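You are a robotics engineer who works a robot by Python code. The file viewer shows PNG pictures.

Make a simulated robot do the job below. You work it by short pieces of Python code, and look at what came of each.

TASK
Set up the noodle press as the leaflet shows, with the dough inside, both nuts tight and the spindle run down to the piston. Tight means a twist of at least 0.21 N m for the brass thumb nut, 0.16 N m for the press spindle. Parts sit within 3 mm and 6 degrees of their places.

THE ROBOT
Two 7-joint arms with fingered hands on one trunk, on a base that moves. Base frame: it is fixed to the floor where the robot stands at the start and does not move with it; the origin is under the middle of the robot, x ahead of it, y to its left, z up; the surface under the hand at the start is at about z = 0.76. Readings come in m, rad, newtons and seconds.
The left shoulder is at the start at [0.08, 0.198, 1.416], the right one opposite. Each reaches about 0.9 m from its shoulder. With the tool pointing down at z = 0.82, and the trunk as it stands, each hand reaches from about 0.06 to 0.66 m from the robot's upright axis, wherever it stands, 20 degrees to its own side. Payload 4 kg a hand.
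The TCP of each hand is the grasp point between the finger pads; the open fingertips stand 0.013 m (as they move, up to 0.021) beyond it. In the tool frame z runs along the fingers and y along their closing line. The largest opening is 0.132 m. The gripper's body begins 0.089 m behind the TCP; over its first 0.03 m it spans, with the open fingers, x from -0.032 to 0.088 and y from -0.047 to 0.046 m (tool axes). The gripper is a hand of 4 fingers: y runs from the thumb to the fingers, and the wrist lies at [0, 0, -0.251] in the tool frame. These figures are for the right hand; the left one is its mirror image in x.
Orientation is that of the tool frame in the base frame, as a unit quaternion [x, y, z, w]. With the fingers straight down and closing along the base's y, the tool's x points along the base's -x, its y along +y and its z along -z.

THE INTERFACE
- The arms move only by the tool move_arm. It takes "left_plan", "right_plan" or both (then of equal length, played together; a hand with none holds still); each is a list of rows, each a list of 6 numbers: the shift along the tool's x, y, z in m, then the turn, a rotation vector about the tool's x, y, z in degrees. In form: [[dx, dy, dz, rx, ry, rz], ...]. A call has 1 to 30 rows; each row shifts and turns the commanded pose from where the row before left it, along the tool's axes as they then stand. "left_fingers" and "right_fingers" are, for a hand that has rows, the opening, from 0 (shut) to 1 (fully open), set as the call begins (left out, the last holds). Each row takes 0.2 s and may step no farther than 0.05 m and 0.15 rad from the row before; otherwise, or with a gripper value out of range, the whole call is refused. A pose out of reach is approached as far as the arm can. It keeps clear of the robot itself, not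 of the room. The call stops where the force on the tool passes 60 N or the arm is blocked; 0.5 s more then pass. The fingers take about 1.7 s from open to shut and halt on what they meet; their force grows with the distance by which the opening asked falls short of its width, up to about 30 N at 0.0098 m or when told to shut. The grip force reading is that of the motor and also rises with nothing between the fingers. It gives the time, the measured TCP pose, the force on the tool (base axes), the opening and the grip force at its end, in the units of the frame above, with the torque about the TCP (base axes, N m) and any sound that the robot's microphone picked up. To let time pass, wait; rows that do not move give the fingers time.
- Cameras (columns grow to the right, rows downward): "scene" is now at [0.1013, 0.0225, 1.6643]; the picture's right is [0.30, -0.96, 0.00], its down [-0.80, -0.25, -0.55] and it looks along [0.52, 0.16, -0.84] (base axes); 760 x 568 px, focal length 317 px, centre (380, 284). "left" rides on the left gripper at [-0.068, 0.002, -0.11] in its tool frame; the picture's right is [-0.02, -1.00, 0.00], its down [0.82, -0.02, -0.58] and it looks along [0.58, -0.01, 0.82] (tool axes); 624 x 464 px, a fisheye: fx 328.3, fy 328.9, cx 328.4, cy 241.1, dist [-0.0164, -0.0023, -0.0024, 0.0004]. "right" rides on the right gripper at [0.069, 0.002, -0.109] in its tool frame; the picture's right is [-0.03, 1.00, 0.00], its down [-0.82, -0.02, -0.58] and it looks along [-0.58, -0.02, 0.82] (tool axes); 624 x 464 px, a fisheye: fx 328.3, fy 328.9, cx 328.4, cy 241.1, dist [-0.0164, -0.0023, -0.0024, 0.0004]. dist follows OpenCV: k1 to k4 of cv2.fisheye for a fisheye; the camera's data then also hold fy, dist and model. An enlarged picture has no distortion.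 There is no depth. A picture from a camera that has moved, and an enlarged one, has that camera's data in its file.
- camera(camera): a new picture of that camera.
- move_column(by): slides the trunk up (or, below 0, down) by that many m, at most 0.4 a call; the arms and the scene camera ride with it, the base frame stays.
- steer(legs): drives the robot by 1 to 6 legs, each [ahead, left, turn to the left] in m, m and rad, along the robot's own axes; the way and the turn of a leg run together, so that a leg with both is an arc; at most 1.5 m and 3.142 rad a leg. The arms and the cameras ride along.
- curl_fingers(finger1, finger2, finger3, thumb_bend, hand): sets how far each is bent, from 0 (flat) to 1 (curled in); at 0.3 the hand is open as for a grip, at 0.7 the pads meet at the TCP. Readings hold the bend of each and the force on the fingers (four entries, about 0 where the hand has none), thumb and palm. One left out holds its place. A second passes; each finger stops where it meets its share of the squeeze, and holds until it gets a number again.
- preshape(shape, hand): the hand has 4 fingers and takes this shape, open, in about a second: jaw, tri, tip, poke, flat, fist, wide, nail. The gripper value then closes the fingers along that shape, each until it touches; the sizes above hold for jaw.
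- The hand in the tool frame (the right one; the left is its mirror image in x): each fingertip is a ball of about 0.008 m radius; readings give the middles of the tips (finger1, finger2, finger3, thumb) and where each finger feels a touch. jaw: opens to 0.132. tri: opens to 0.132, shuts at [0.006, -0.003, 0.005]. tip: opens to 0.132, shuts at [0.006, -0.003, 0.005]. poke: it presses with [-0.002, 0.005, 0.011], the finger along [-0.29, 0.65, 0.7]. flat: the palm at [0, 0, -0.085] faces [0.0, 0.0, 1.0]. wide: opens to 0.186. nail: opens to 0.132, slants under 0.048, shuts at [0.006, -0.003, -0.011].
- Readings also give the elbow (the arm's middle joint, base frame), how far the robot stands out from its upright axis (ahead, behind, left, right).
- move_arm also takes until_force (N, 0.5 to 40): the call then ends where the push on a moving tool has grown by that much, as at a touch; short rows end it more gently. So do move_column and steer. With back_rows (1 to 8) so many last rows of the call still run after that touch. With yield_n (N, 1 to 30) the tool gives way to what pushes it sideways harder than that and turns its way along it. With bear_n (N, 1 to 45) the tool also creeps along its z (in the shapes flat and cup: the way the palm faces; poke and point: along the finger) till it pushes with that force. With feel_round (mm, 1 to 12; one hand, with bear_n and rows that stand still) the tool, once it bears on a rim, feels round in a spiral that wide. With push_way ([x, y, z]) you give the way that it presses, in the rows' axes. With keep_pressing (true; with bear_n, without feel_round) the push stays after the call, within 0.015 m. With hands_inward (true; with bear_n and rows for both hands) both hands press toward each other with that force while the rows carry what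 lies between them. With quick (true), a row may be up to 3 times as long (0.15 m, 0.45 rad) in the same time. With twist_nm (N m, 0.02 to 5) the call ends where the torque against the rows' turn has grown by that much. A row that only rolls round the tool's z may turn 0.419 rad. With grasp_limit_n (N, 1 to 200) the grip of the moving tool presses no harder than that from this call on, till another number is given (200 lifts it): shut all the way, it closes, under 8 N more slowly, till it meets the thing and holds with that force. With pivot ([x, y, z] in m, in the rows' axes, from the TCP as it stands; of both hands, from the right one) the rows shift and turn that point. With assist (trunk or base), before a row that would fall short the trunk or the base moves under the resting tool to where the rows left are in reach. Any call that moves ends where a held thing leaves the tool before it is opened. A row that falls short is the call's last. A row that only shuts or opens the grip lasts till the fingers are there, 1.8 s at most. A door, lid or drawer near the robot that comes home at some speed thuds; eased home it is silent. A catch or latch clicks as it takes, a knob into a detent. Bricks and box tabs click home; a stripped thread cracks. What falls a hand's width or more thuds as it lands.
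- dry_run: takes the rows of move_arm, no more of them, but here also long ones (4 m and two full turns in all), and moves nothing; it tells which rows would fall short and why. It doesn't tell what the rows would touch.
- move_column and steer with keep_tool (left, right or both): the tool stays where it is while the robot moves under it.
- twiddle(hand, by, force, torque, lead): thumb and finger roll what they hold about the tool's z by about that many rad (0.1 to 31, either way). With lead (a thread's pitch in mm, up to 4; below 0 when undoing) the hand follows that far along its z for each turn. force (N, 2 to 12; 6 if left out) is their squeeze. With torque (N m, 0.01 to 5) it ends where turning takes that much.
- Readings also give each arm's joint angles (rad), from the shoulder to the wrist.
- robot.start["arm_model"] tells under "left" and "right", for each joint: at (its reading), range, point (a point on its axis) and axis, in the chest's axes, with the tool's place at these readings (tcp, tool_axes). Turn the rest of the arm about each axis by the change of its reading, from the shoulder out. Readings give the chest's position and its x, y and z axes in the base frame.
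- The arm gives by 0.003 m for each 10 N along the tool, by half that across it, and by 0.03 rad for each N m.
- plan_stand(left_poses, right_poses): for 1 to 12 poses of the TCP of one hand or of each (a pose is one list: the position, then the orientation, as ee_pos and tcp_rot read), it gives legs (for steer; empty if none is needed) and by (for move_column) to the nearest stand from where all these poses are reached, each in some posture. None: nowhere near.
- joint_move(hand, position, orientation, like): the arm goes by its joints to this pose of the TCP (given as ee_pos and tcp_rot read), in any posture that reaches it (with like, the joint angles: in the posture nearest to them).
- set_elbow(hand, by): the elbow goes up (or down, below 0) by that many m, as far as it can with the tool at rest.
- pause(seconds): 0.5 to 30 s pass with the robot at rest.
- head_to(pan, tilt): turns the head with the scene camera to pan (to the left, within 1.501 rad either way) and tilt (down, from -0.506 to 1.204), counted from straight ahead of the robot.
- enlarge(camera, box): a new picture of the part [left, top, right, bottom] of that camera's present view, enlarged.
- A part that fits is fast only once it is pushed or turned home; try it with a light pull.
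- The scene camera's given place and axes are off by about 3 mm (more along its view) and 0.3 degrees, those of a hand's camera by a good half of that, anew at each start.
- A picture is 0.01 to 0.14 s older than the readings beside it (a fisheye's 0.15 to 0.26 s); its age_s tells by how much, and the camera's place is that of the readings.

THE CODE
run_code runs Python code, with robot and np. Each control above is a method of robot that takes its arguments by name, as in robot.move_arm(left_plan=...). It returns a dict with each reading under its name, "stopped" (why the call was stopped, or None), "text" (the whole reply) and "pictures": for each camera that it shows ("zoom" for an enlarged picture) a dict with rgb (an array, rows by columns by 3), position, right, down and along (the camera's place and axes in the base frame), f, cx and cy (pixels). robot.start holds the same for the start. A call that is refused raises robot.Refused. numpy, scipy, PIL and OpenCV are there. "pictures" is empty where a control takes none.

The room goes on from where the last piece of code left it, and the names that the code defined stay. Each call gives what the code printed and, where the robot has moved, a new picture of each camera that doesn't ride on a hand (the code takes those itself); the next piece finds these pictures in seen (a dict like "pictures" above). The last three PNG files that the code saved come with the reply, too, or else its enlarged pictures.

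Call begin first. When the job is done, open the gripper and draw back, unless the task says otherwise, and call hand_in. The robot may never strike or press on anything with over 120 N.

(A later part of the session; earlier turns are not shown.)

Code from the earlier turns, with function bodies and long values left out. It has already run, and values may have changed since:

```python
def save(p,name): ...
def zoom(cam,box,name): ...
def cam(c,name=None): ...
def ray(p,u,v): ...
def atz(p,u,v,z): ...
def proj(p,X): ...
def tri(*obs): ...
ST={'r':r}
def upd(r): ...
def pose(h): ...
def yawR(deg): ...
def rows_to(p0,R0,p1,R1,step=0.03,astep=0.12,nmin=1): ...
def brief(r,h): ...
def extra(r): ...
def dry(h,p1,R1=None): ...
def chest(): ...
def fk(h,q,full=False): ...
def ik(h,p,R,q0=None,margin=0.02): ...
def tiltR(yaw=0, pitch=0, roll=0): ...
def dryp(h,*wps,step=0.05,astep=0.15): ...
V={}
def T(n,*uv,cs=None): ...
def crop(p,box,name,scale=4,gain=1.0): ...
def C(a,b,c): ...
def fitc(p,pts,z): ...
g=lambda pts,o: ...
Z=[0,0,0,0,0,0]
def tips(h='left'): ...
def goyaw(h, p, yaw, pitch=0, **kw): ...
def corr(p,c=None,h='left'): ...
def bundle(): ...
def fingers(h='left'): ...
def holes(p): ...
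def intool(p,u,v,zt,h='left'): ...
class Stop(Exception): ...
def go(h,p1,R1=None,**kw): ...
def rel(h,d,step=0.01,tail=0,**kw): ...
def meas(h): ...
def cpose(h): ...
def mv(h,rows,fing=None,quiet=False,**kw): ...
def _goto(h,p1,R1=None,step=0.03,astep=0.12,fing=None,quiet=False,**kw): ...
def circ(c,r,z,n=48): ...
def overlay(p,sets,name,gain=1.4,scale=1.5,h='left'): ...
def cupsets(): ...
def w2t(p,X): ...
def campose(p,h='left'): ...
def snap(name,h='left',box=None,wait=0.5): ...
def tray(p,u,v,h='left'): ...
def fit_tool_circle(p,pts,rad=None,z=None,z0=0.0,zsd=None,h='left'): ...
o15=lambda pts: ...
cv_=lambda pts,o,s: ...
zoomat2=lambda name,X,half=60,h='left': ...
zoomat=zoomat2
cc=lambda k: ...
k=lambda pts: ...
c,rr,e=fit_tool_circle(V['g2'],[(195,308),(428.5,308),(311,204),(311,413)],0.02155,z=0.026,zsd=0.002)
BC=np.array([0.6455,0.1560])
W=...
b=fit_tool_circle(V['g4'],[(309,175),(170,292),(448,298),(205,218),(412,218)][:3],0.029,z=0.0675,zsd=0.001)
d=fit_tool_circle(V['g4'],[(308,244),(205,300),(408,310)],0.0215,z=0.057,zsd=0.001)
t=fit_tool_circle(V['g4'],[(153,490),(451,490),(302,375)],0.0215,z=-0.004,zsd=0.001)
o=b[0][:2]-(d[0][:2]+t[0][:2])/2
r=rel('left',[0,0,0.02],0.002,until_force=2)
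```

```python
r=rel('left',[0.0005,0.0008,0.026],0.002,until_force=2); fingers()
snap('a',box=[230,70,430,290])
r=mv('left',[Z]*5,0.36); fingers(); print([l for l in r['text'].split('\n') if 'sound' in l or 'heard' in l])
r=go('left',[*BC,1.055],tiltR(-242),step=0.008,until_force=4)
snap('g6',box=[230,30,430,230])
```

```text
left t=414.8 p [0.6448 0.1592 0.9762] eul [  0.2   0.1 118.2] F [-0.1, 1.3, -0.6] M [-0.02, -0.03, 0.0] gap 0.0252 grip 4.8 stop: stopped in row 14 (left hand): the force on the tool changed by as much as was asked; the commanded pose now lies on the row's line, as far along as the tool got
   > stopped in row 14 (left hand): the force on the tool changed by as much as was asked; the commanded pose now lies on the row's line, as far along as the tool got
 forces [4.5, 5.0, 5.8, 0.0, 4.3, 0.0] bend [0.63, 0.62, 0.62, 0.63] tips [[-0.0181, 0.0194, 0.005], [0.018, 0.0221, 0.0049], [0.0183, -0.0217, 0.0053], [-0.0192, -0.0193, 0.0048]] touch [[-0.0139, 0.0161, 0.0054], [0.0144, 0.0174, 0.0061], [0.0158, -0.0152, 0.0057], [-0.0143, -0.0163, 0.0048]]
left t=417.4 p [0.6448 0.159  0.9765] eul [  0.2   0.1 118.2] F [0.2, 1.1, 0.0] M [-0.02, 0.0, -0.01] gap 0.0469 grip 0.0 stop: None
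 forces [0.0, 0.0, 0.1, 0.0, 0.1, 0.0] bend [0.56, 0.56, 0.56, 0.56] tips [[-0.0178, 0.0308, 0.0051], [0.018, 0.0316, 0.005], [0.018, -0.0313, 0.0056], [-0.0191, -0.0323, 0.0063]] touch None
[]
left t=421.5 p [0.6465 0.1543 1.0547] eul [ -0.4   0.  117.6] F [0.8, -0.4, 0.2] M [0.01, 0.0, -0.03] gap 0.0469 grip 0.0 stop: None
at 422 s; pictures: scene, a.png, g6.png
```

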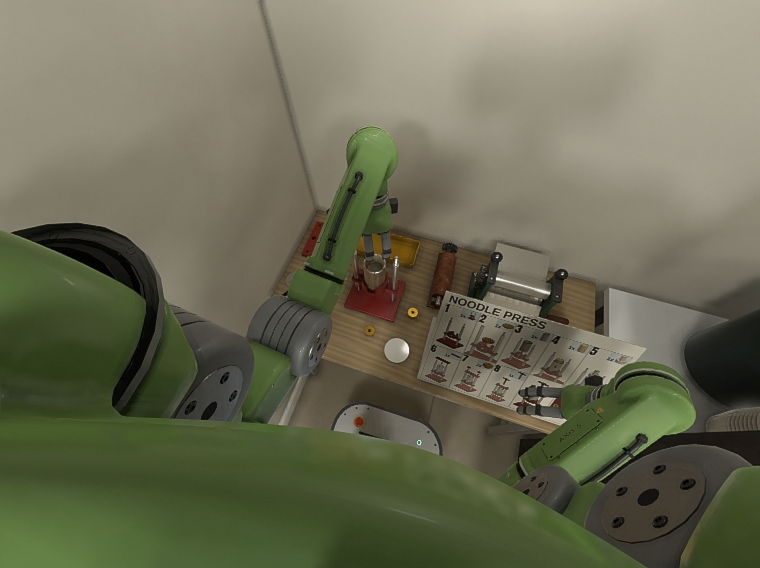

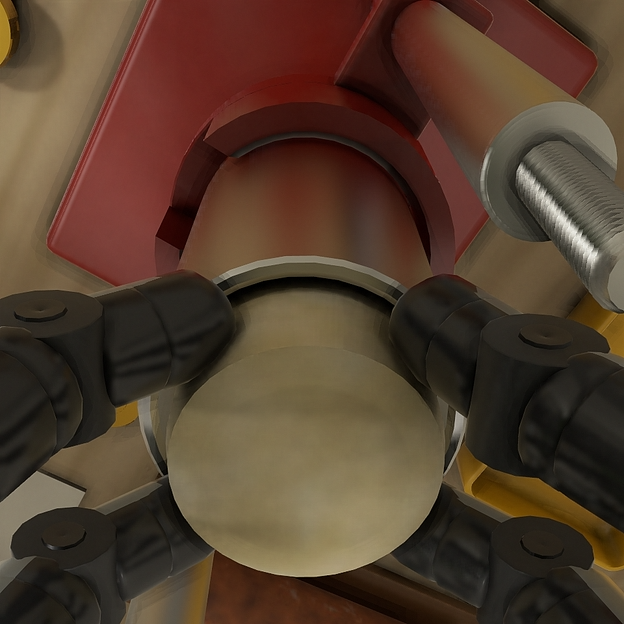

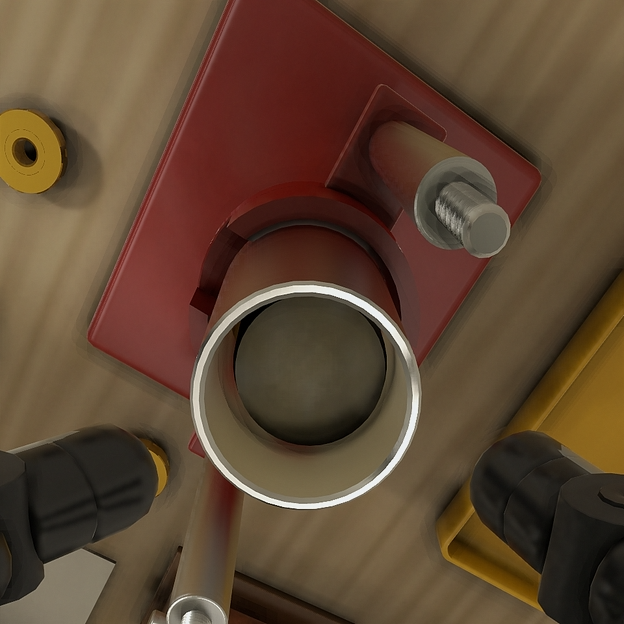

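```python
print('barrel',fitc(cc('g6'),[(191,397),(422,397),(306,281),(306,510)],0.959))
print('dough top',fit_tool_circle(V['g6'],[(235,370),(386,368),(310,444)],0.0215,z0=0.12), V['g6']['tcp'][0])
PS=np.array([0.729,0.343])
W=[([0.70,0.30,1.05],tiltR(-270)),([0.729,0.335,0.92],tiltR(-270)),([0.729,0.325,0.81],tiltR(-270))]
assert dryp('left',*W)
r=go('left',*W[0],step=0.02,fing=0.45); r=go('left',*W[1],step=0.015); ST['yawleft']=-270
print(r['stands out'])
zoomat('p1',[*PS,0.79],70)
X,e=tri((cc('v1'),303,95),(cc('v2'),299,199),(cc('v3'),177.5,163)); print(X,e); print(proj(cc('p1'),X))
```

```text
barrel (array([0.6468, 0.1542]), np.float64(0.029284099275834034), np.float64(1.3346431904981415e-05))
dough top (array([ 0.0005, -0.0007,  0.1265]), 0.0215, np.float64(8.743006318923108e-16)) [0.6467 0.1541 1.055 ]
10 every row is in reach
left t=424.6 p [0.6985 0.3006 1.0498] eul [ 0.  -0.2 90. ] F [-0.1, -0.6, 0.0] M [0.0, 0.01, -0.05] gap 0.0585 grip 0.1 stop: None
left t=427.1 p [0.7282 0.3341 0.9208] eul [ 0.  -0.2 90. ] F [0.4, 0.3, 0.5] M [-0.01, 0.01, 0.02] gap 0.0585 grip 0.0 stop: None
[0.635, 0.275, 0.43, 0.402]
[0.7252 0.3427 0.807 ] [2.47, 1.51, 1.83]
[[293.0861 378.3875]]
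at 428 s; pictures: scene, tmp.png, p1.png
```

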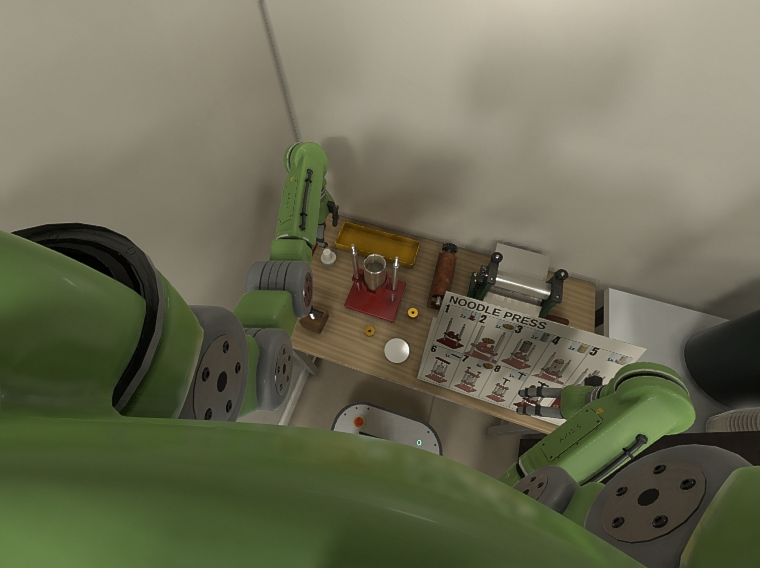

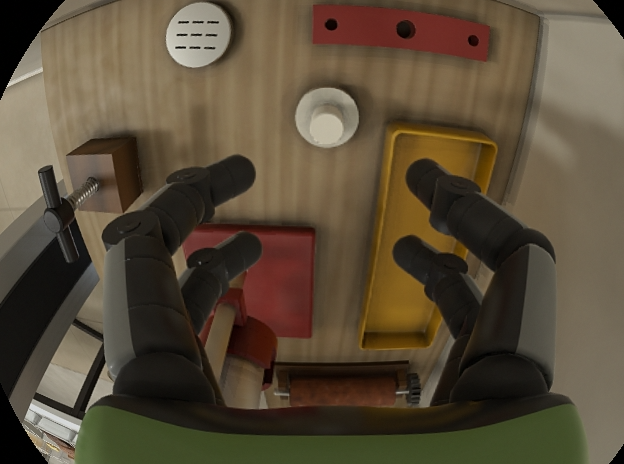

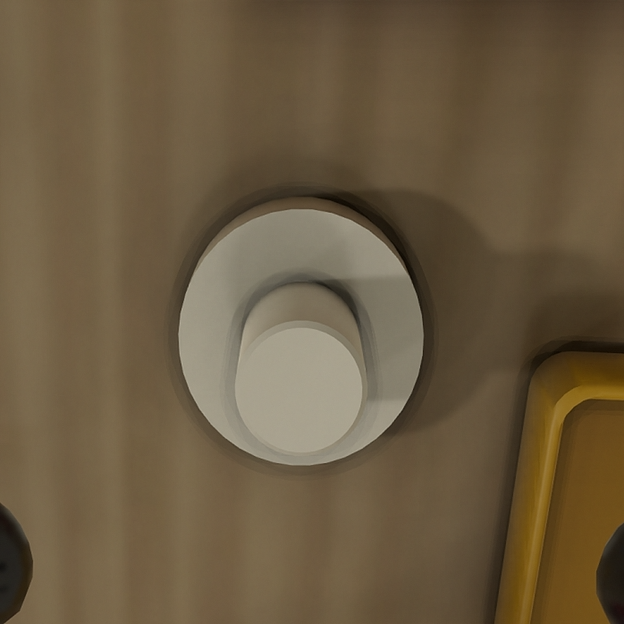

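```python
V['bar1']=V['tmp']
r=go('left',[0.765,0.365,0.90],tiltR(-270),step=0.015)
print(r['stands out'])
zoomat('p2',[*PS,0.79],70)
V['bar2']=V['tmp']
snap('bar3',box=[200,0,460,130]);
```

```text
left t=429.0 p [0.7649 0.3645 0.9   ] eul [ 0.  -0.2 90. ] F [0.5, 0.4, 0.0] M [0.0, -0.01, -0.01] gap 0.0585 grip 0.1 stop: None
[0.672, 0.275, 0.461, 0.402]
at 430 s; pictures: scene, tmp.png, p2.png, bar3.png
```

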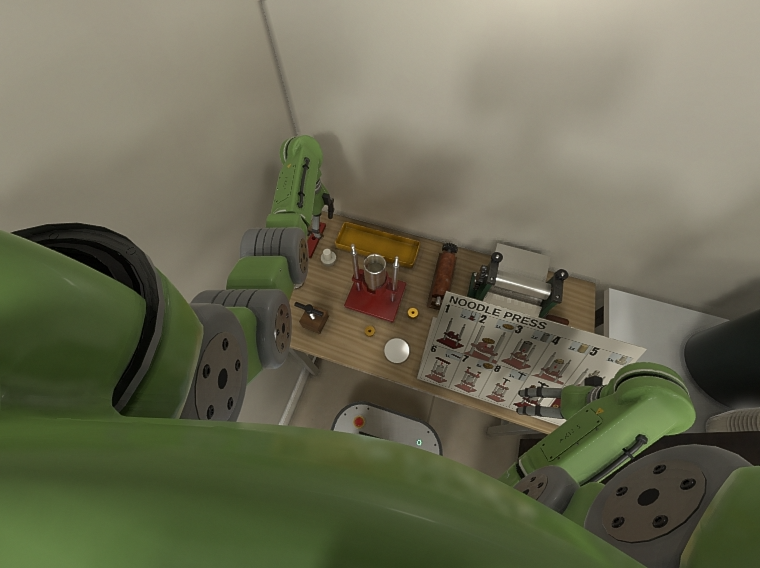

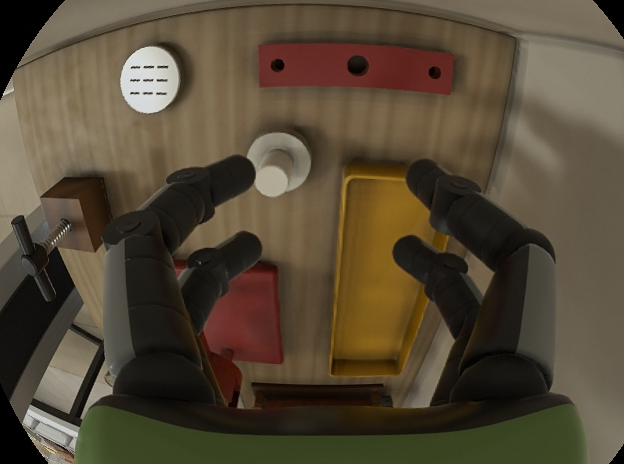

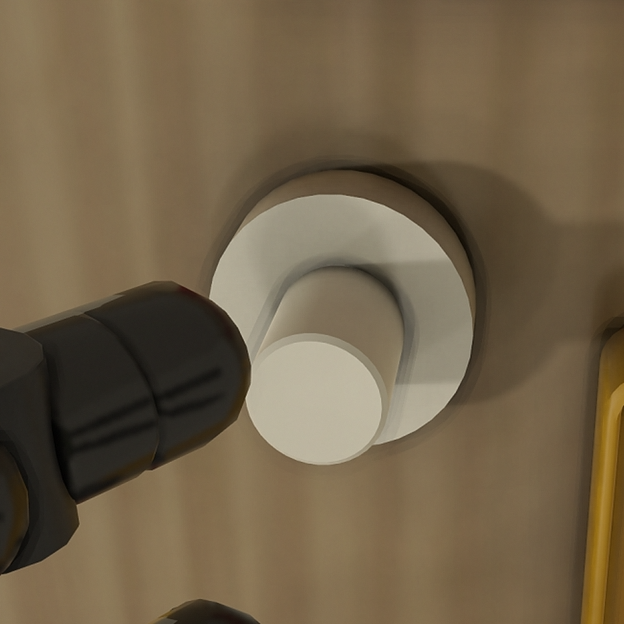

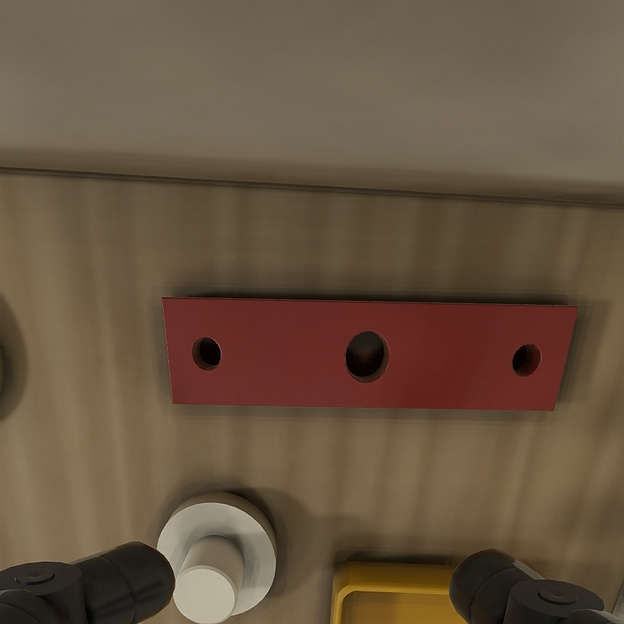

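```python
X,e=tri((cc('p1'),299,390),(cc('p2'),314,403),(cc('v2'),299,199),(cc('v3'),177.5,163)); print('stem top',X,e)
for z in (0.806,0.81):
    print(z,fitc(cc('p1'),[(236,390),(362,390),(299,327),(299,452)],z),fitc(cc('p2'),[(247,400),(382,403),(313,341),(318,464)],z))
for z in (0.772,0.776):
    print(z,fitc(cc('p1'),[(178.5,336),(423.5,336),(301,209),(301,464.5)],z),fitc(cc('p2'),[(210,295),(473,322),(335,194),(380,444)],z))
print('bar holes',tri((cc('bar3'),207,353),(cc('bar1'),331,24),(cc('v2'),244.5,196),(cc('v1'),248,98.5)),tri((cc('bar3'),368,356),(cc('bar1'),405.5,29),(cc('v2'),245,153.5),(cc('v1'),250,61)),tri((cc('bar3'),527,360),(cc('bar1'),473,41),(cc('v2'),246.5,112),(cc('v1'),253.5,26)))
print([atz(cc('bar3'),u,v,0.776) for u,v in [(162,297),(577,307),(554,410),(173,404)]])
print(fitc(cc('bar3'),[(192,353),(222,353),(207,337),(207,370)],0.776),fitc(cc('bar3'),[(346,356),(390,356),(368,331),(368,382)],0.776))
```

```text
stem top [0.7264 0.342  0.812 ] [0.11, 0.41, 0.53, 0.83]
0.806 (array([0.7263, 0.3401]), np.float64(0.011489447950708645), np.float64(0.0001791315330669247)) (array([0.7258, 0.3388]), np.float64(0.011606914564555601), np.float64(6.120209442584887e-05))
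0.81 (array([0.7263, 0.3412]), np.float64(0.011287116474254405), np.float64(0.0001759769909323583)) (array([0.7265, 0.3407]), np.float64(0.011382346405328737), np.float64(6.0017969040936786e-05))
0.772 (array([0.7268, 0.3403]), np.float64(0.025432810417946705), np.float64(4.648355190723513e-05)) (array([0.7264, 0.3394]), np.float64(0.025589674073973962), np.float64(1.9372582051899873e-05))
0.776 (array([0.7267, 0.3413]), np.float64(0.025043246132053908), np.float64(4.5771545206851894e-05)) (array([0.727, 0.341]), np.float64(0.025164493925836397), np.float64(1.905070077261317e-05))
bar holes (array([0.7283, 0.4173, 0.7753]), [0.34, 0.4, 0.11, 0.1]) (array([0.7845, 0.4178, 0.7742]), [0.73, 0.44, 0.25, 0.77]) (array([0.8409, 0.4175, 0.7748]), [0.47, 0.63, 0.34, 0.46])
[array([0.7149, 0.4329, 0.776 ]), array([0.8541, 0.4331, 0.776 ]), array([0.8546, 0.4019, 0.776 ]), array([0.7151, 0.4009, 0.776 ])]
(array([0.7287, 0.417 ]), np.float64(0.0051015467210801775), np.float64(0.00013817177085601734)) (array([0.7849, 0.4171]), np.float64(0.00770872509523336), np.float64(1.3824857866108833e-06))
at 430 s; pictures: none, as the robot has not moved
```

```python
PS=np.array([0.7265,0.3416])
r=go('left',[PS[0],PS[1]+0.018,0.84],tiltR(-270),step=0.008,fing=0.5,until_force=3)
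snap('p3',box=[230,110,430,310]); print(V['p3']['tcp'][0]); print(proj(cc('p3'),[*PS,0.812]))
```

```text
left t=433.5 p [0.7259 0.3598 0.8396] eul [ 0.  -0.2 90. ] F [-0.3, -0.2, 0.3] M [0.01, 0.01, 0.05] gap 0.0652 grip 0.1 stop: None
[0.7254 0.3606 0.8405]
[[313.1651 368.0341]]
at 434 s; pictures: scene, p3.png
```

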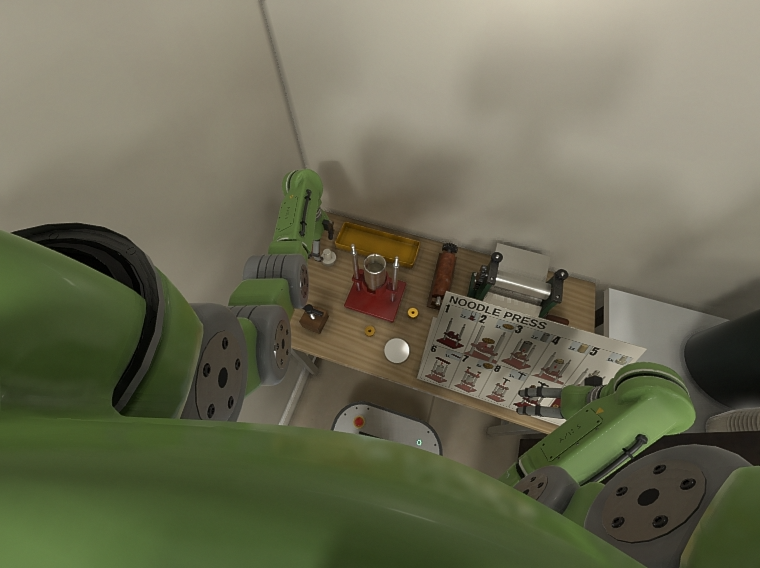

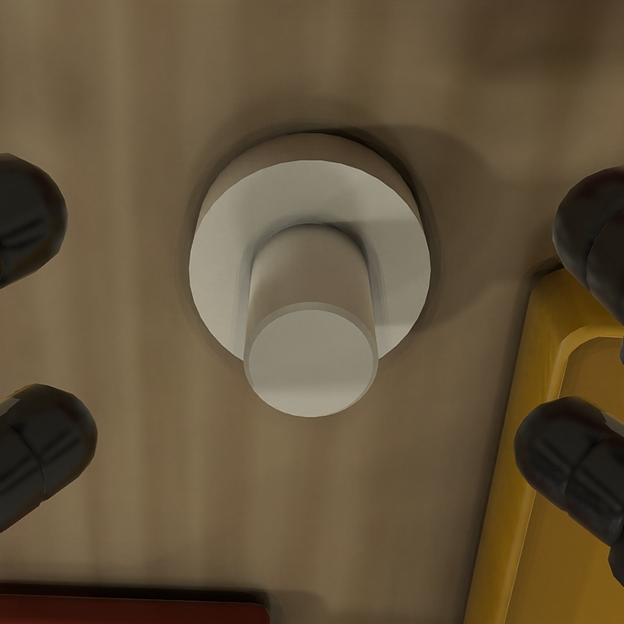

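```python
c=fit_tool_circle(V['p3'],[(249,364),(373,364),(311,309),(311,416.5)],z=0.028); print(c)
d=fit_tool_circle(V['p3'],[(189.5,268),(431,268),(310,160)],z=0.064); print(d)
r=rel('left',[c[0][0]-0.018,c[0][1],0.031],0.004,until_force=3); assert not r['stopped']
snap('p4',box=[230,150,430,350]); print(V['p4']['tcp'][0]); fingers()
```

```text
(array([ 0.0182, -0.0007,  0.028 ]), np.float64(0.01111439379191274), np.float64(0.00012672881517003694))
(array([ 0.0192, -0.0007,  0.064 ]), np.float64(0.025226960496547473), np.float64(1.3877787807814457e-17))
left t=436.2 p [0.7274 0.3598 0.8081] eul [ 0.  0. 90.] F [-1.1, 0.1, -0.2] M [-0.02, 0.02, -0.01] gap 0.0652 grip 0.1 stop: None
[0.7278 0.3576 0.8087]
 forces [0.0, 0.1, 0.0, 0.0, 0.0, 0.0] bend [0.5, 0.5, 0.5, 0.5] tips [[-0.018, 0.041, 0.0052], [0.0176, 0.041, 0.0048], [0.018, -0.0412, 0.0055], [-0.0192, -0.04, 0.0057]] touch None
at 437 s; pictures: scene, p4.png
```

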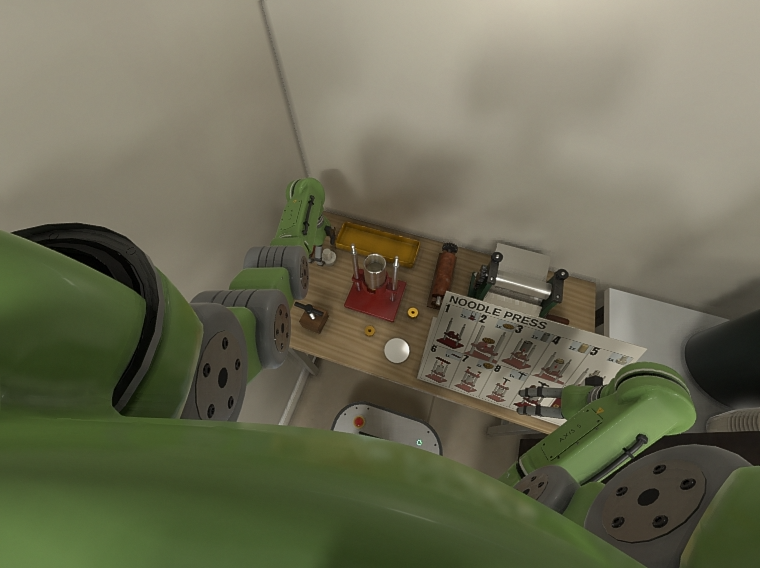

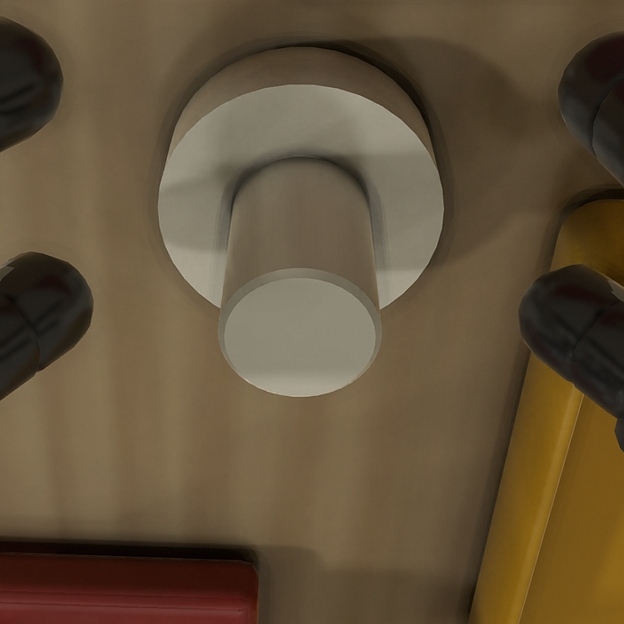

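```python
c=fit_tool_circle(V['p4'],[(224,336),(376,336),(300,278),(300,397)],0.0111,z=-0.0035,zsd=0.001); print(c)
d=fit_tool_circle(V['p4'],[(158.5,205),(443.5,205),(301,84)],0.0251,z=0.032,zsd=0.001); print(d)
o=(c[0][:2]+d[0][:2])/2-np.array([0.018,0]); print(o)
if np.linalg.norm(o)>0.0006: r=rel('left',[o[0],o[1],0],0.001,tail=2)
r=upd(robot.curl_fingers(finger2=0.59,finger3=0.59,hand='left')); r=upd(robot.pause(seconds=0.7)); fingers()
r=upd(robot.curl_fingers(finger2=0.72,finger3=0.72,hand='left')); r=upd(robot.pause(seconds=1.5)); fingers()
snap('a',box=[230,150,430,350])
r=rel('left',[0,0,-0.006],0.002,tail=2); fingers()
snap('p5',box=[230,150,430,350]);
```

```text
(array([ 0.017 ,  0.0012, -0.0035]), 0.0111, np.float64(5.486155430268341e-06))
(array([0.0175, 0.0011, 0.0319]), 0.0251, np.float64(1.2269513429141732e-05))
[-0.0008  0.0012]
left t=437.6 p [0.7259 0.3603 0.8082] eul [ 0.  0. 90.] F [-0.1, 0.7, -0.1] M [-0.03, 0.02, 0.01] gap 0.0652 grip 0.0 stop: None
 forces [0.0, 0.0, 0.0, 0.1, 0.0, 0.0] bend [0.5, 0.59, 0.59, 0.5] tips [[-0.018, 0.041, 0.0052], [0.0177, 0.0274, 0.0048], [0.0176, -0.0257, 0.0051], [-0.0188, -0.0414, 0.0058]] touch None
 forces [0.0, 1.6, 1.5, 0.1, 0.0, 0.0] bend [0.5, 0.63, 0.64, 0.5] tips [[-0.018, 0.041, 0.0052], [0.0184, 0.0188, 0.0059], [0.0181, -0.0175, 0.0057], [-0.0188, -0.0414, 0.0058]] touch [None, [0.0194, 0.0122, 0.0057], [0.02, -0.0121, 0.0049], None]
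left t=443.8 p [0.7263 0.3613 0.8151] eul [ 0.   0.  89.8] F [0.3, 0.4, -1.2] M [0.04, -0.01, -0.01] gap 0.0668 grip 1.6 stop: None
 forces [0.0, 1.5, 1.5, 0.1, 0.0, 0.1] bend [0.5, 0.63, 0.63, 0.5] tips [[-0.018, 0.041, 0.0052], [0.0184, 0.0188, 0.0059], [0.0181, -0.0175, 0.0057], [-0.0188, -0.0414, 0.0058]] touch [None, [0.0192, 0.0117, 0.0059], [0.0183, -0.0122, 0.0065], None]
at 444 s; pictures: scene, a.png, p5.png
```

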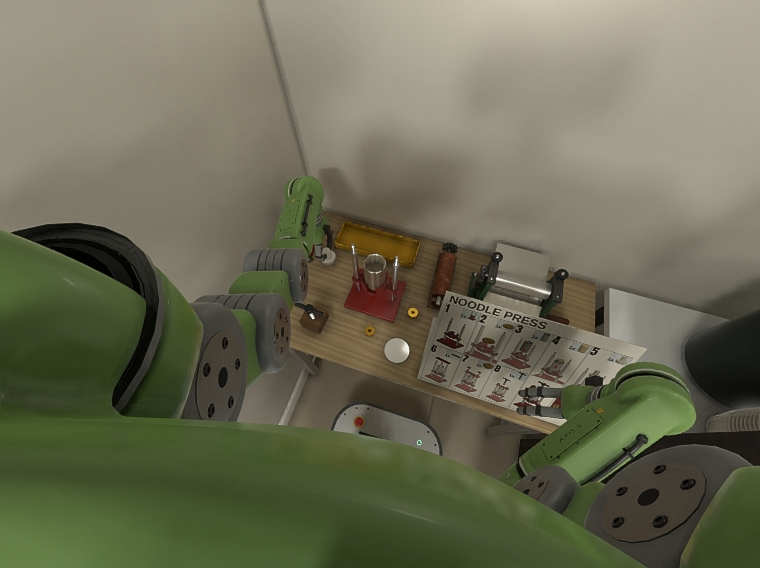

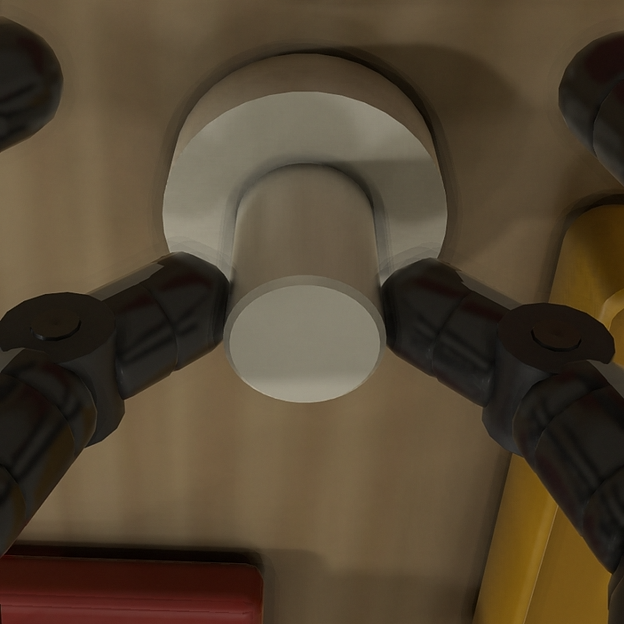

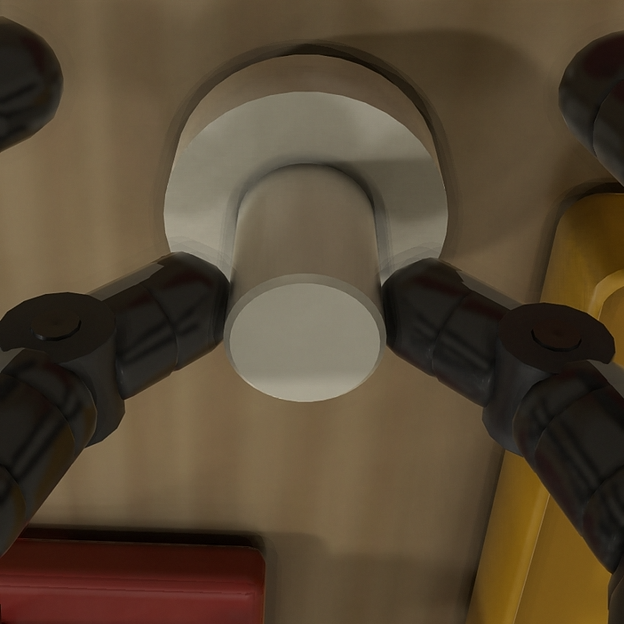

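```python
r=rel('left',[0,0,0.0062],0.002,tail=2)
r=mv('left',[Z]*2,grasp_limit_n=22); fingers()
r=upd(robot.curl_fingers(finger2=0.75,finger3=0.75,hand='left')); r=upd(robot.pause(seconds=1.5)); fingers()
r=rel('left',[0,0,-0.006],0.002,tail=2); fingers()
r=mv('left',[[0,0,-0.012,0,0,0],Z,[0,0,0.012,0,0,0],Z,[0.006,0,0,0,0,0],[-0.006,0,0,0,0,0],Z,Z]); fingers()
snap('p5',box=[230,150,430,350]);
```

```text
left t=445.6 p [0.7265 0.3606 0.808 ] eul [ 0.   0.  89.8] F [-1.0, 0.2, -0.3] M [0.0, 0.0, 0.0] gap 0.0668 grip 1.2 stop: None
left t=446.1 p [0.7265 0.3606 0.808 ] eul [ 0.  0. 90.] F [0.4, 0.9, -0.3] M [0.04, -0.03, -0.02] gap 0.0668 grip 2.3 stop: None
 forces [0.0, 1.4, 1.6, 0.0, 0.0, 0.0] bend [0.5, 0.63, 0.63, 0.5] tips [[-0.018, 0.041, 0.0052], [0.0184, 0.0188, 0.0059], [0.0181, -0.0175, 0.0057], [-0.0188, -0.0414, 0.0058]] touch [None, [0.0187, 0.0118, 0.0063], [0.0192, -0.0113, 0.0063], None]
 forces [0.1, 6.2, 6.4, 0.1, 0.0, 0.0] bend [0.5, 0.64, 0.64, 0.5] tips [[-0.018, 0.041, 0.0052], [0.0181, 0.018, 0.0055], [0.0181, -0.0169, 0.0054], [-0.0188, -0.0414, 0.0058]] touch [None, [0.0196, 0.0118, 0.0053], [0.0191, -0.0121, 0.0048], None]
left t=449.7 p [0.7262 0.3613 0.8138] eul [ 0.   0.  89.8] F [0.2, -0.8, -0.9] M [0.01, -0.01, -0.03] gap 0.0668 grip 6.7 stop: None
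 forces [0.0, 6.2, 6.3, 0.1, 0.1, 0.0] bend [0.5, 0.64, 0.64, 0.5] tips [[-0.018, 0.041, 0.0052], [0.0181, 0.018, 0.0055], [0.0181, -0.0169, 0.0054], [-0.0188, -0.0414, 0.0058]] touch [None, [0.019, 0.0122, 0.005], [0.0193, -0.0129, 0.0054], None]
left t=451.6 p [0.7265 0.3614 0.814 ] eul [ 0.   0.  89.8] F [-0.4, -1.0, -0.5] M [-0.01, -0.03, 0.01] gap 0.0668 grip 6.7 stop: None
 forces [0.0, 6.1, 6.3, 0.0, 0.0, 0.0] bend [0.5, 0.64, 0.64, 0.5] tips [[-0.018, 0.041, 0.0052], [0.0181, 0.018, 0.0055], [0.0181, -0.0169, 0.0054], [-0.0188, -0.0414, 0.0058]] touch [None, [0.0198, 0.0123, 0.0051], [0.0194, -0.0113, 0.0055], None]
at 452 s; pictures: scene, p5.png
```

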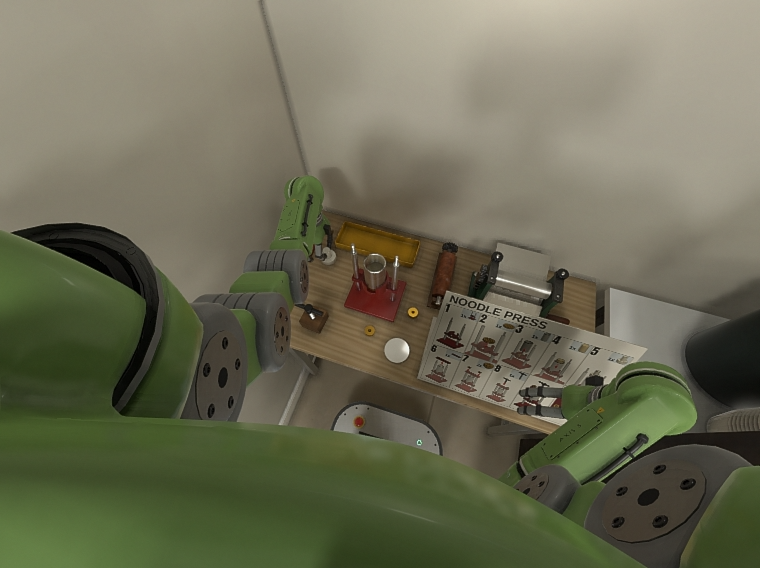

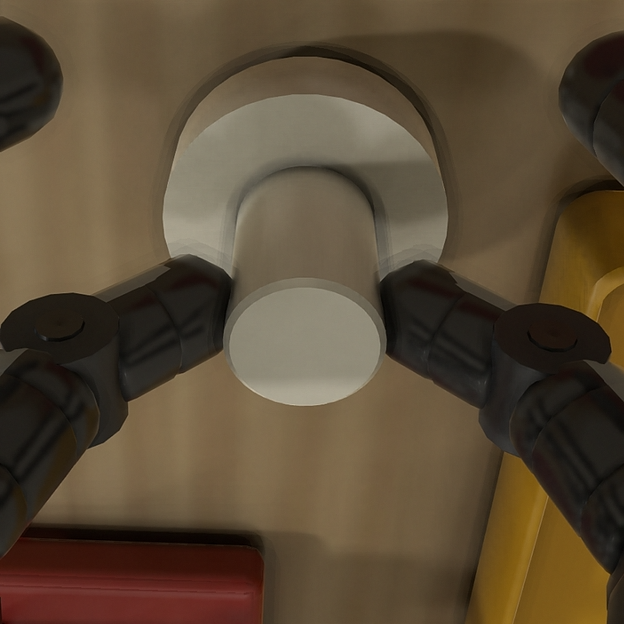

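```python
BC=np.array([0.646,0.1556])
W=[([0.7265,0.35,1.045],tiltR(-270)),([0.72,0.172,1.045],tiltR(-271)),([BC[0],BC[1]+0.0185,1.045],tiltR(-271)),([BC[0],BC[1]+0.0185,1.014],tiltR(-271)),([BC[0],BC[1]+0.0185,0.975],tiltR(-271))]
assert dryp('left',*W)
for w in W[:2]: r=go('left',*w,step=0.01)
r=go('left',*W[2],step=0.005,until_force=3)
r=go('left',*W[3],step=0.004,until_force=3); fingers()
snap('p6',box=[230,110,430,310]); print(V['p6']['tcp'][0])
```

```text
13 every row is in reach
left t=457.2 p [0.7244 0.3487 1.0447] eul [-0.1 -0.1 89.8] F [-0.5, -0.2, -0.3] M [0.07, -0.06, 0.01] gap 0.0668 grip 6.9 stop: None
left t=461.9 p [0.7197 0.17   1.045 ] eul [-0.1  0.2 89. ] F [-0.3, 0.0, -0.2] M [0.0, 0.03, -0.01] gap 0.0668 grip 6.2 stop: None
left t=465.3 p [0.6473 0.1728 1.0443] eul [-0.2  0.3 89. ] F [-0.3, 0.9, -1.0] M [0.03, -0.03, 0.01] gap 0.0668 grip 6.3 stop: None
left t=467.4 p [0.6449 0.1739 1.0145] eul [-0.1  0.2 89. ] F [0.4, -0.6, -0.9] M [0.02, 0.01, 0.02] gap 0.0668 grip 6.4 stop: None
 forces [0.0, 6.4, 6.4, 0.0, 0.0, 0.0] bend [0.5, 0.64, 0.64, 0.5] tips [[-0.018, 0.041, 0.0052], [0.0181, 0.018, 0.0055], [0.0181, -0.0169, 0.0054], [-0.0188, -0.0414, 0.0058]] touch [None, [0.0189, 0.0121, 0.0055], [0.0187, -0.0116, 0.0055], None]
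[0.6452 0.1748 1.0157]
at 468 s; pictures: scene, p6.png
```

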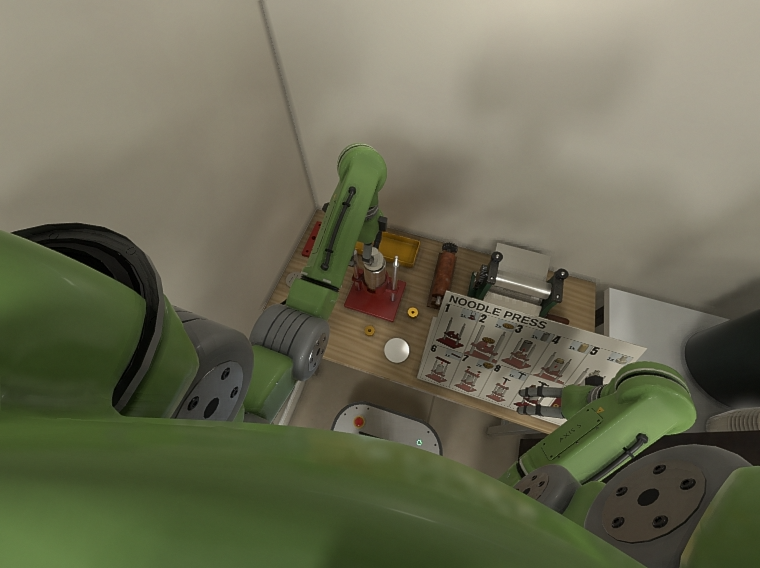

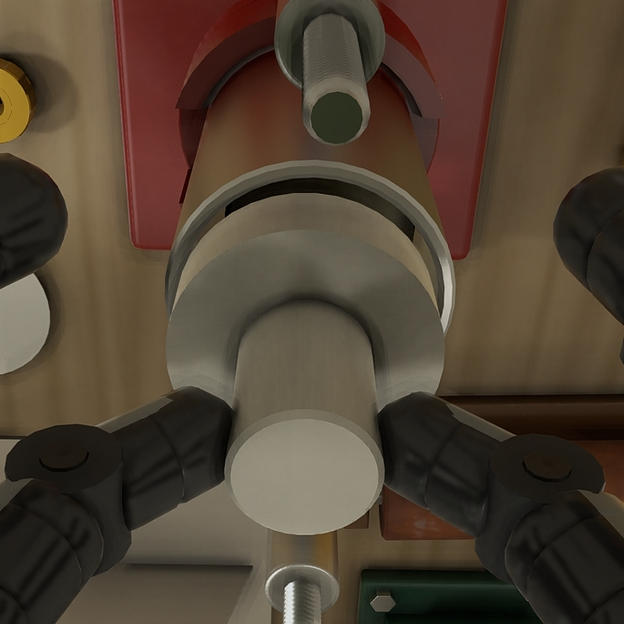

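```python
b=fit_tool_circle(V['p6'],[(311,160),(164.5,285),(456,292)],0.029,z=0.056,zsd=0.001); print(b)
d=fit_tool_circle(V['p6'],[(167,348),(444,352),(305,229)],0.0251,z=0.032,zsd=0.001); print(d)
d2=fit_tool_circle(V['p6'],[(306,193),(200,240),(412,240)],0.0251,z=0.047,zsd=0.001); print(d2)
o=b[0][:2]-d[0][:2]; print(o)
r=rel('left',[o[0],o[1],0.005],0.001,until_force=2,tail=0)
snap('p7',box=[260,130,400,270]);
```

```text
(array([ 0.0194, -0.0007,  0.0543]), 0.029, np.float64(0.00033784556332607104))
(array([0.0193, 0.0003, 0.0322]), 0.0251, np.float64(3.660390851292772e-05))
(array([0.0188, 0.0002, 0.0467]), 0.0251, np.float64(0.00010980300304759204))
[ 0.0001 -0.001 ]
left t=469.5 p [0.6472 0.1741 1.0104] eul [ 0.1 -0.1 89. ] F [-0.4, 0.0, -0.1] M [-0.01, -0.02, -0.01] gap 0.0668 grip 6.0 stop: None
at 470 s; pictures: scene, p7.png
```

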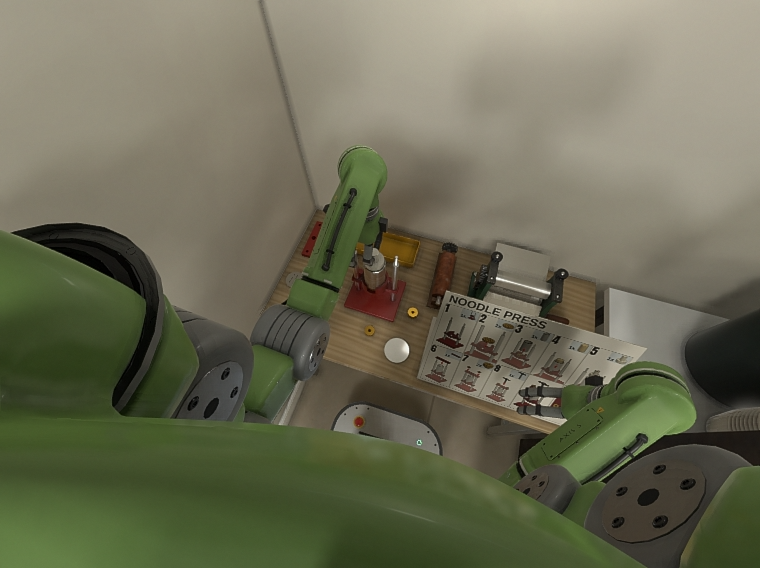

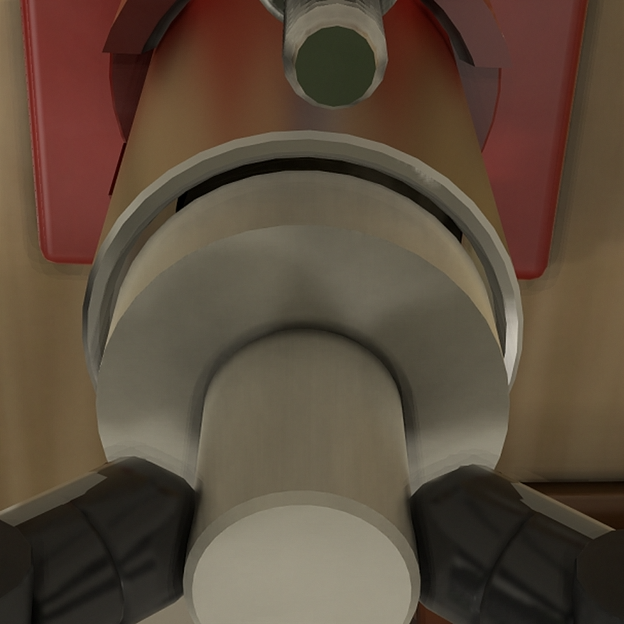

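```python
b=fit_tool_circle(V['p7'],[(303,130),(82.5,322),(523.5,326)],0.029,z=0.050,zsd=0.001); print(b)
d=fit_tool_circle(V['p7'],[(96,410),(510,412),(305,224)],0.0251,z=0.032,zsd=0.001); print(d)
o=b[0][:2]-d[0][:2]; print(o)
r=rel('left',[0,0,0.018],0.001,until_force=2.5); fingers()
snap('p8',box=[230,130,430,330]);
```

```text
(array([0.0186, 0.0003, 0.0492]), 0.029, np.float64(0.00016153647183995702))
(array([0.0189, 0.0003, 0.0312]), 0.0251, np.float64(0.00016546953337402554))
[-0.0002 -0.    ]
left t=474.0 p [0.6446 0.1743 0.992 ] eul [ 0.1 -0.1 89. ] F [0.0, -0.7, -0.8] M [0.02, 0.01, 0.0] gap 0.0668 grip 6.1 stop: None
 forces [0.1, 6.2, 6.3, 0.0, 0.0, 0.1] bend [0.5, 0.64, 0.64, 0.5] tips [[-0.018, 0.041, 0.0052], [0.0181, 0.018, 0.0055], [0.0181, -0.0169, 0.0054], [-0.0188, -0.0414, 0.0058]] touch [None, [0.0193, 0.0125, 0.0056], [0.019, -0.0117, 0.0047], None]
at 475 s; pictures: scene, p8.png
```

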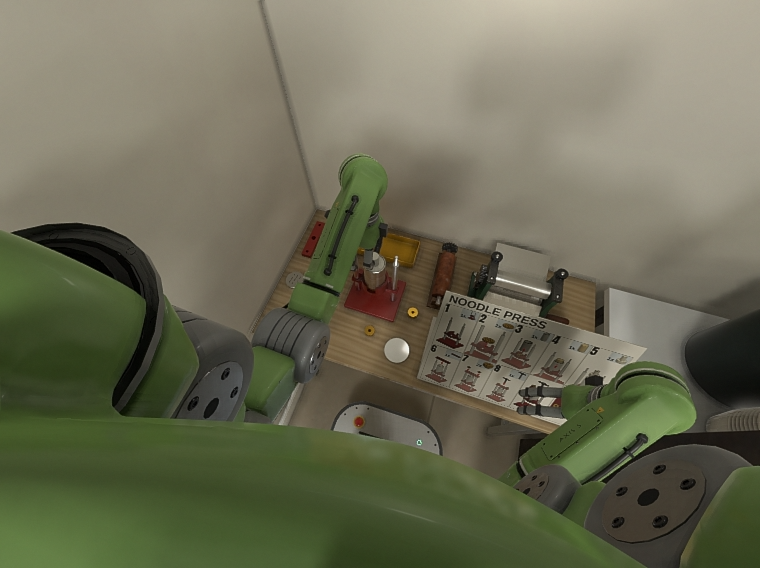

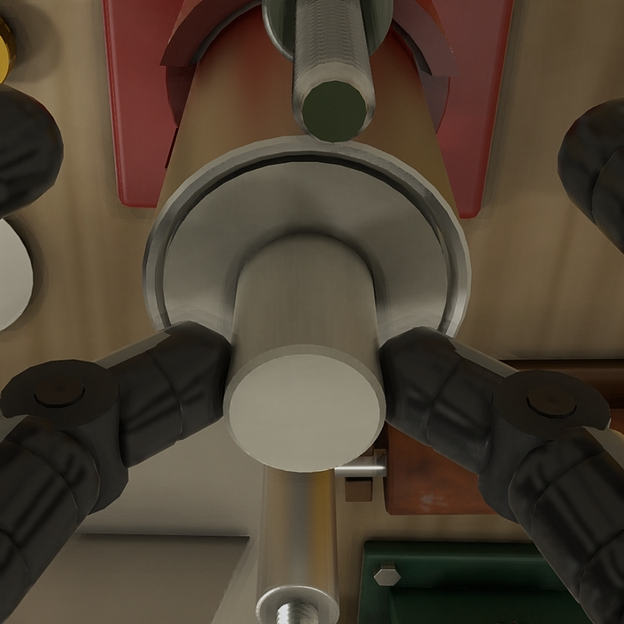

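```python
r=rel('left',[0,0,0.022],0.001,until_force=2.5); fingers()
snap('p9',box=[230,130,430,330]);
r=upd(robot.curl_fingers(finger2=0.55,finger3=0.55,hand='left')); r=upd(robot.pause(seconds=1)); fingers(); extra(r)
snap('p10',box=[230,130,430,330]);
```

```text
left t=478.8 p [0.6465 0.1744 0.9758] eul [ 0.1 -0.1 89. ] F [-0.8, -0.3, -0.2] M [0.01, 0.01, -0.03] gap 0.0668 grip 7.1 stop: stopped in row 19 (left hand): the force on the tool changed by as much as was asked; the commanded pose now lies on the row's line, as far along as the tool got
   > stopped in row 19 (left hand): the force on the tool changed by as much as was asked; the commanded pose now lies on the row's line, as far along as the tool got
 forces [0.1, 6.8, 7.1, 0.0, 0.1, 0.1] bend [0.5, 0.64, 0.64, 0.5] tips [[-0.018, 0.041, 0.0052], [0.0181, 0.018, 0.0055], [0.0181, -0.0169, 0.0054], [-0.0188, -0.0414, 0.0058]] touch [None, [0.0193, 0.0116, 0.0049], [0.0201, -0.012, 0.0055], None]
 forces [0.0, 0.0, 0.0, 0.1, 0.1, 0.1] bend [0.5, 0.55, 0.55, 0.5] tips [[-0.018, 0.041, 0.0052], [0.0181, 0.0338, 0.0053], [0.0175, -0.0333, 0.0053], [-0.0188, -0.0414, 0.0058]] touch None
at 482 s; pictures: scene, p9.png, p10.png
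```

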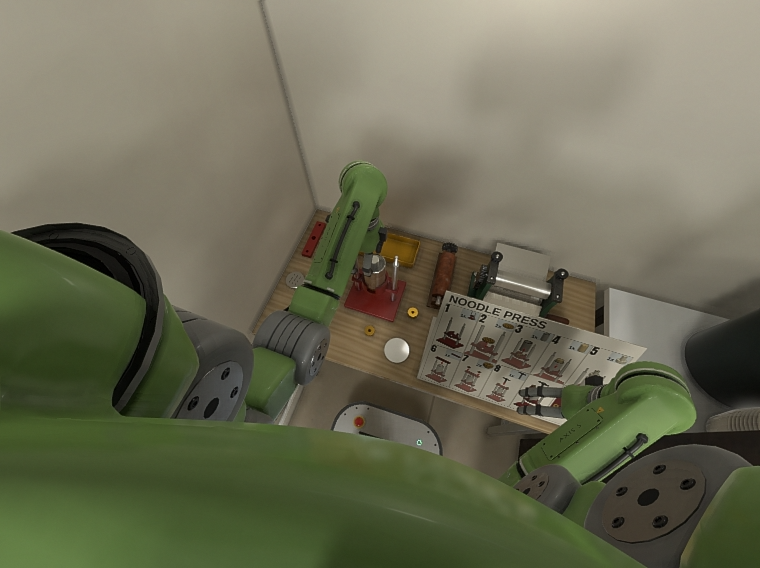

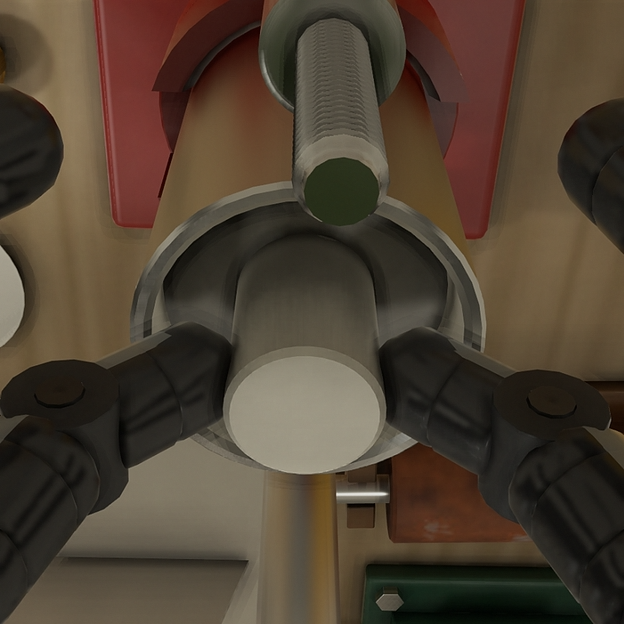

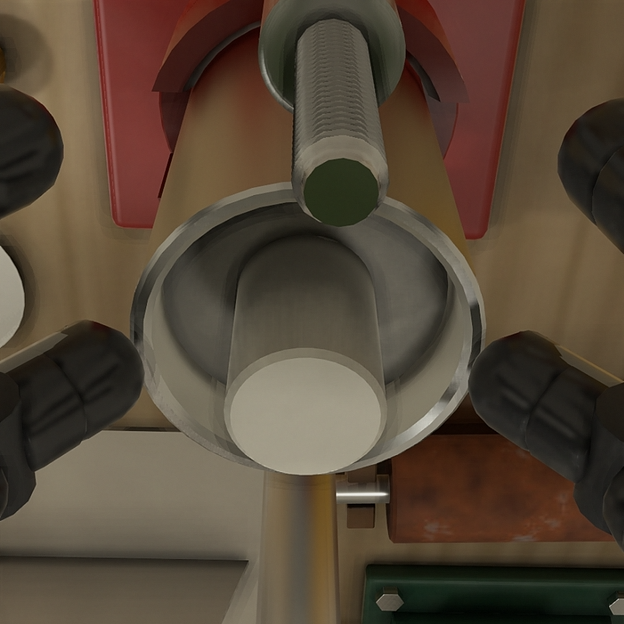

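```python
r=go('left',[BC[0],BC[1]+0.0185,1.055],tiltR(-271),step=0.006,until_force=4)
r=upd(robot.preshape(shape='jaw',hand='left')) 
r=goyaw('left',[0.74,0.32,1.05],-180,step=0.02,fing=0.32,grasp_limit_n=200)
r=go('left',[0.76,0.35,0.92],tiltR(-180),step=0.02)
print(r['stands out'],r['left_joint angles'],r['chest position'])
p=snap('w1'); 
BB=np.array([0.7847,0.4175])
dryp('left',([*BB,0.85],tiltR(-180)),([*BB,0.773],tiltR(-180)))
```

```text
left t=485.5 p [0.6468 0.1735 1.0552] eul [ 0.  0. 89.] F [0.1, 0.3, 0.2] M [-0.02, -0.03, 0.02] gap 0.0668 grip 0.0 stop: None
left t=490.3 p [0.7399 0.3206 1.0497] eul [  0.1   0.3 179.9] F [0.5, -0.1, -0.2] M [-0.01, -0.01, -0.02] gap 0.0417 grip 0.1 stop: None
left t=492.2 p [0.7601 0.3511 0.9199] eul [  0.1   0.  179.9] F [1.1, -0.2, 0.6] M [0.0, -0.03, -0.03] gap 0.0417 grip 0.0 stop: None
[0.648, 0.275, 0.419, 0.402] [0.293, 0.419, 0.712, 0.365, 0.569, -1.808, -1.297] [0.1642, 0.0009, 1.4242]
4 left hand would fall short: row 2, 3, 4 (row 2: the arm is stretched; short by 0.025 m and 0.0 rad; the last pose is in reach with the trunk moved by -0.15 m; with assist the robot looks for a place from which the rows are in reach)
at 493 s; pictures: scene, w1.png
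```

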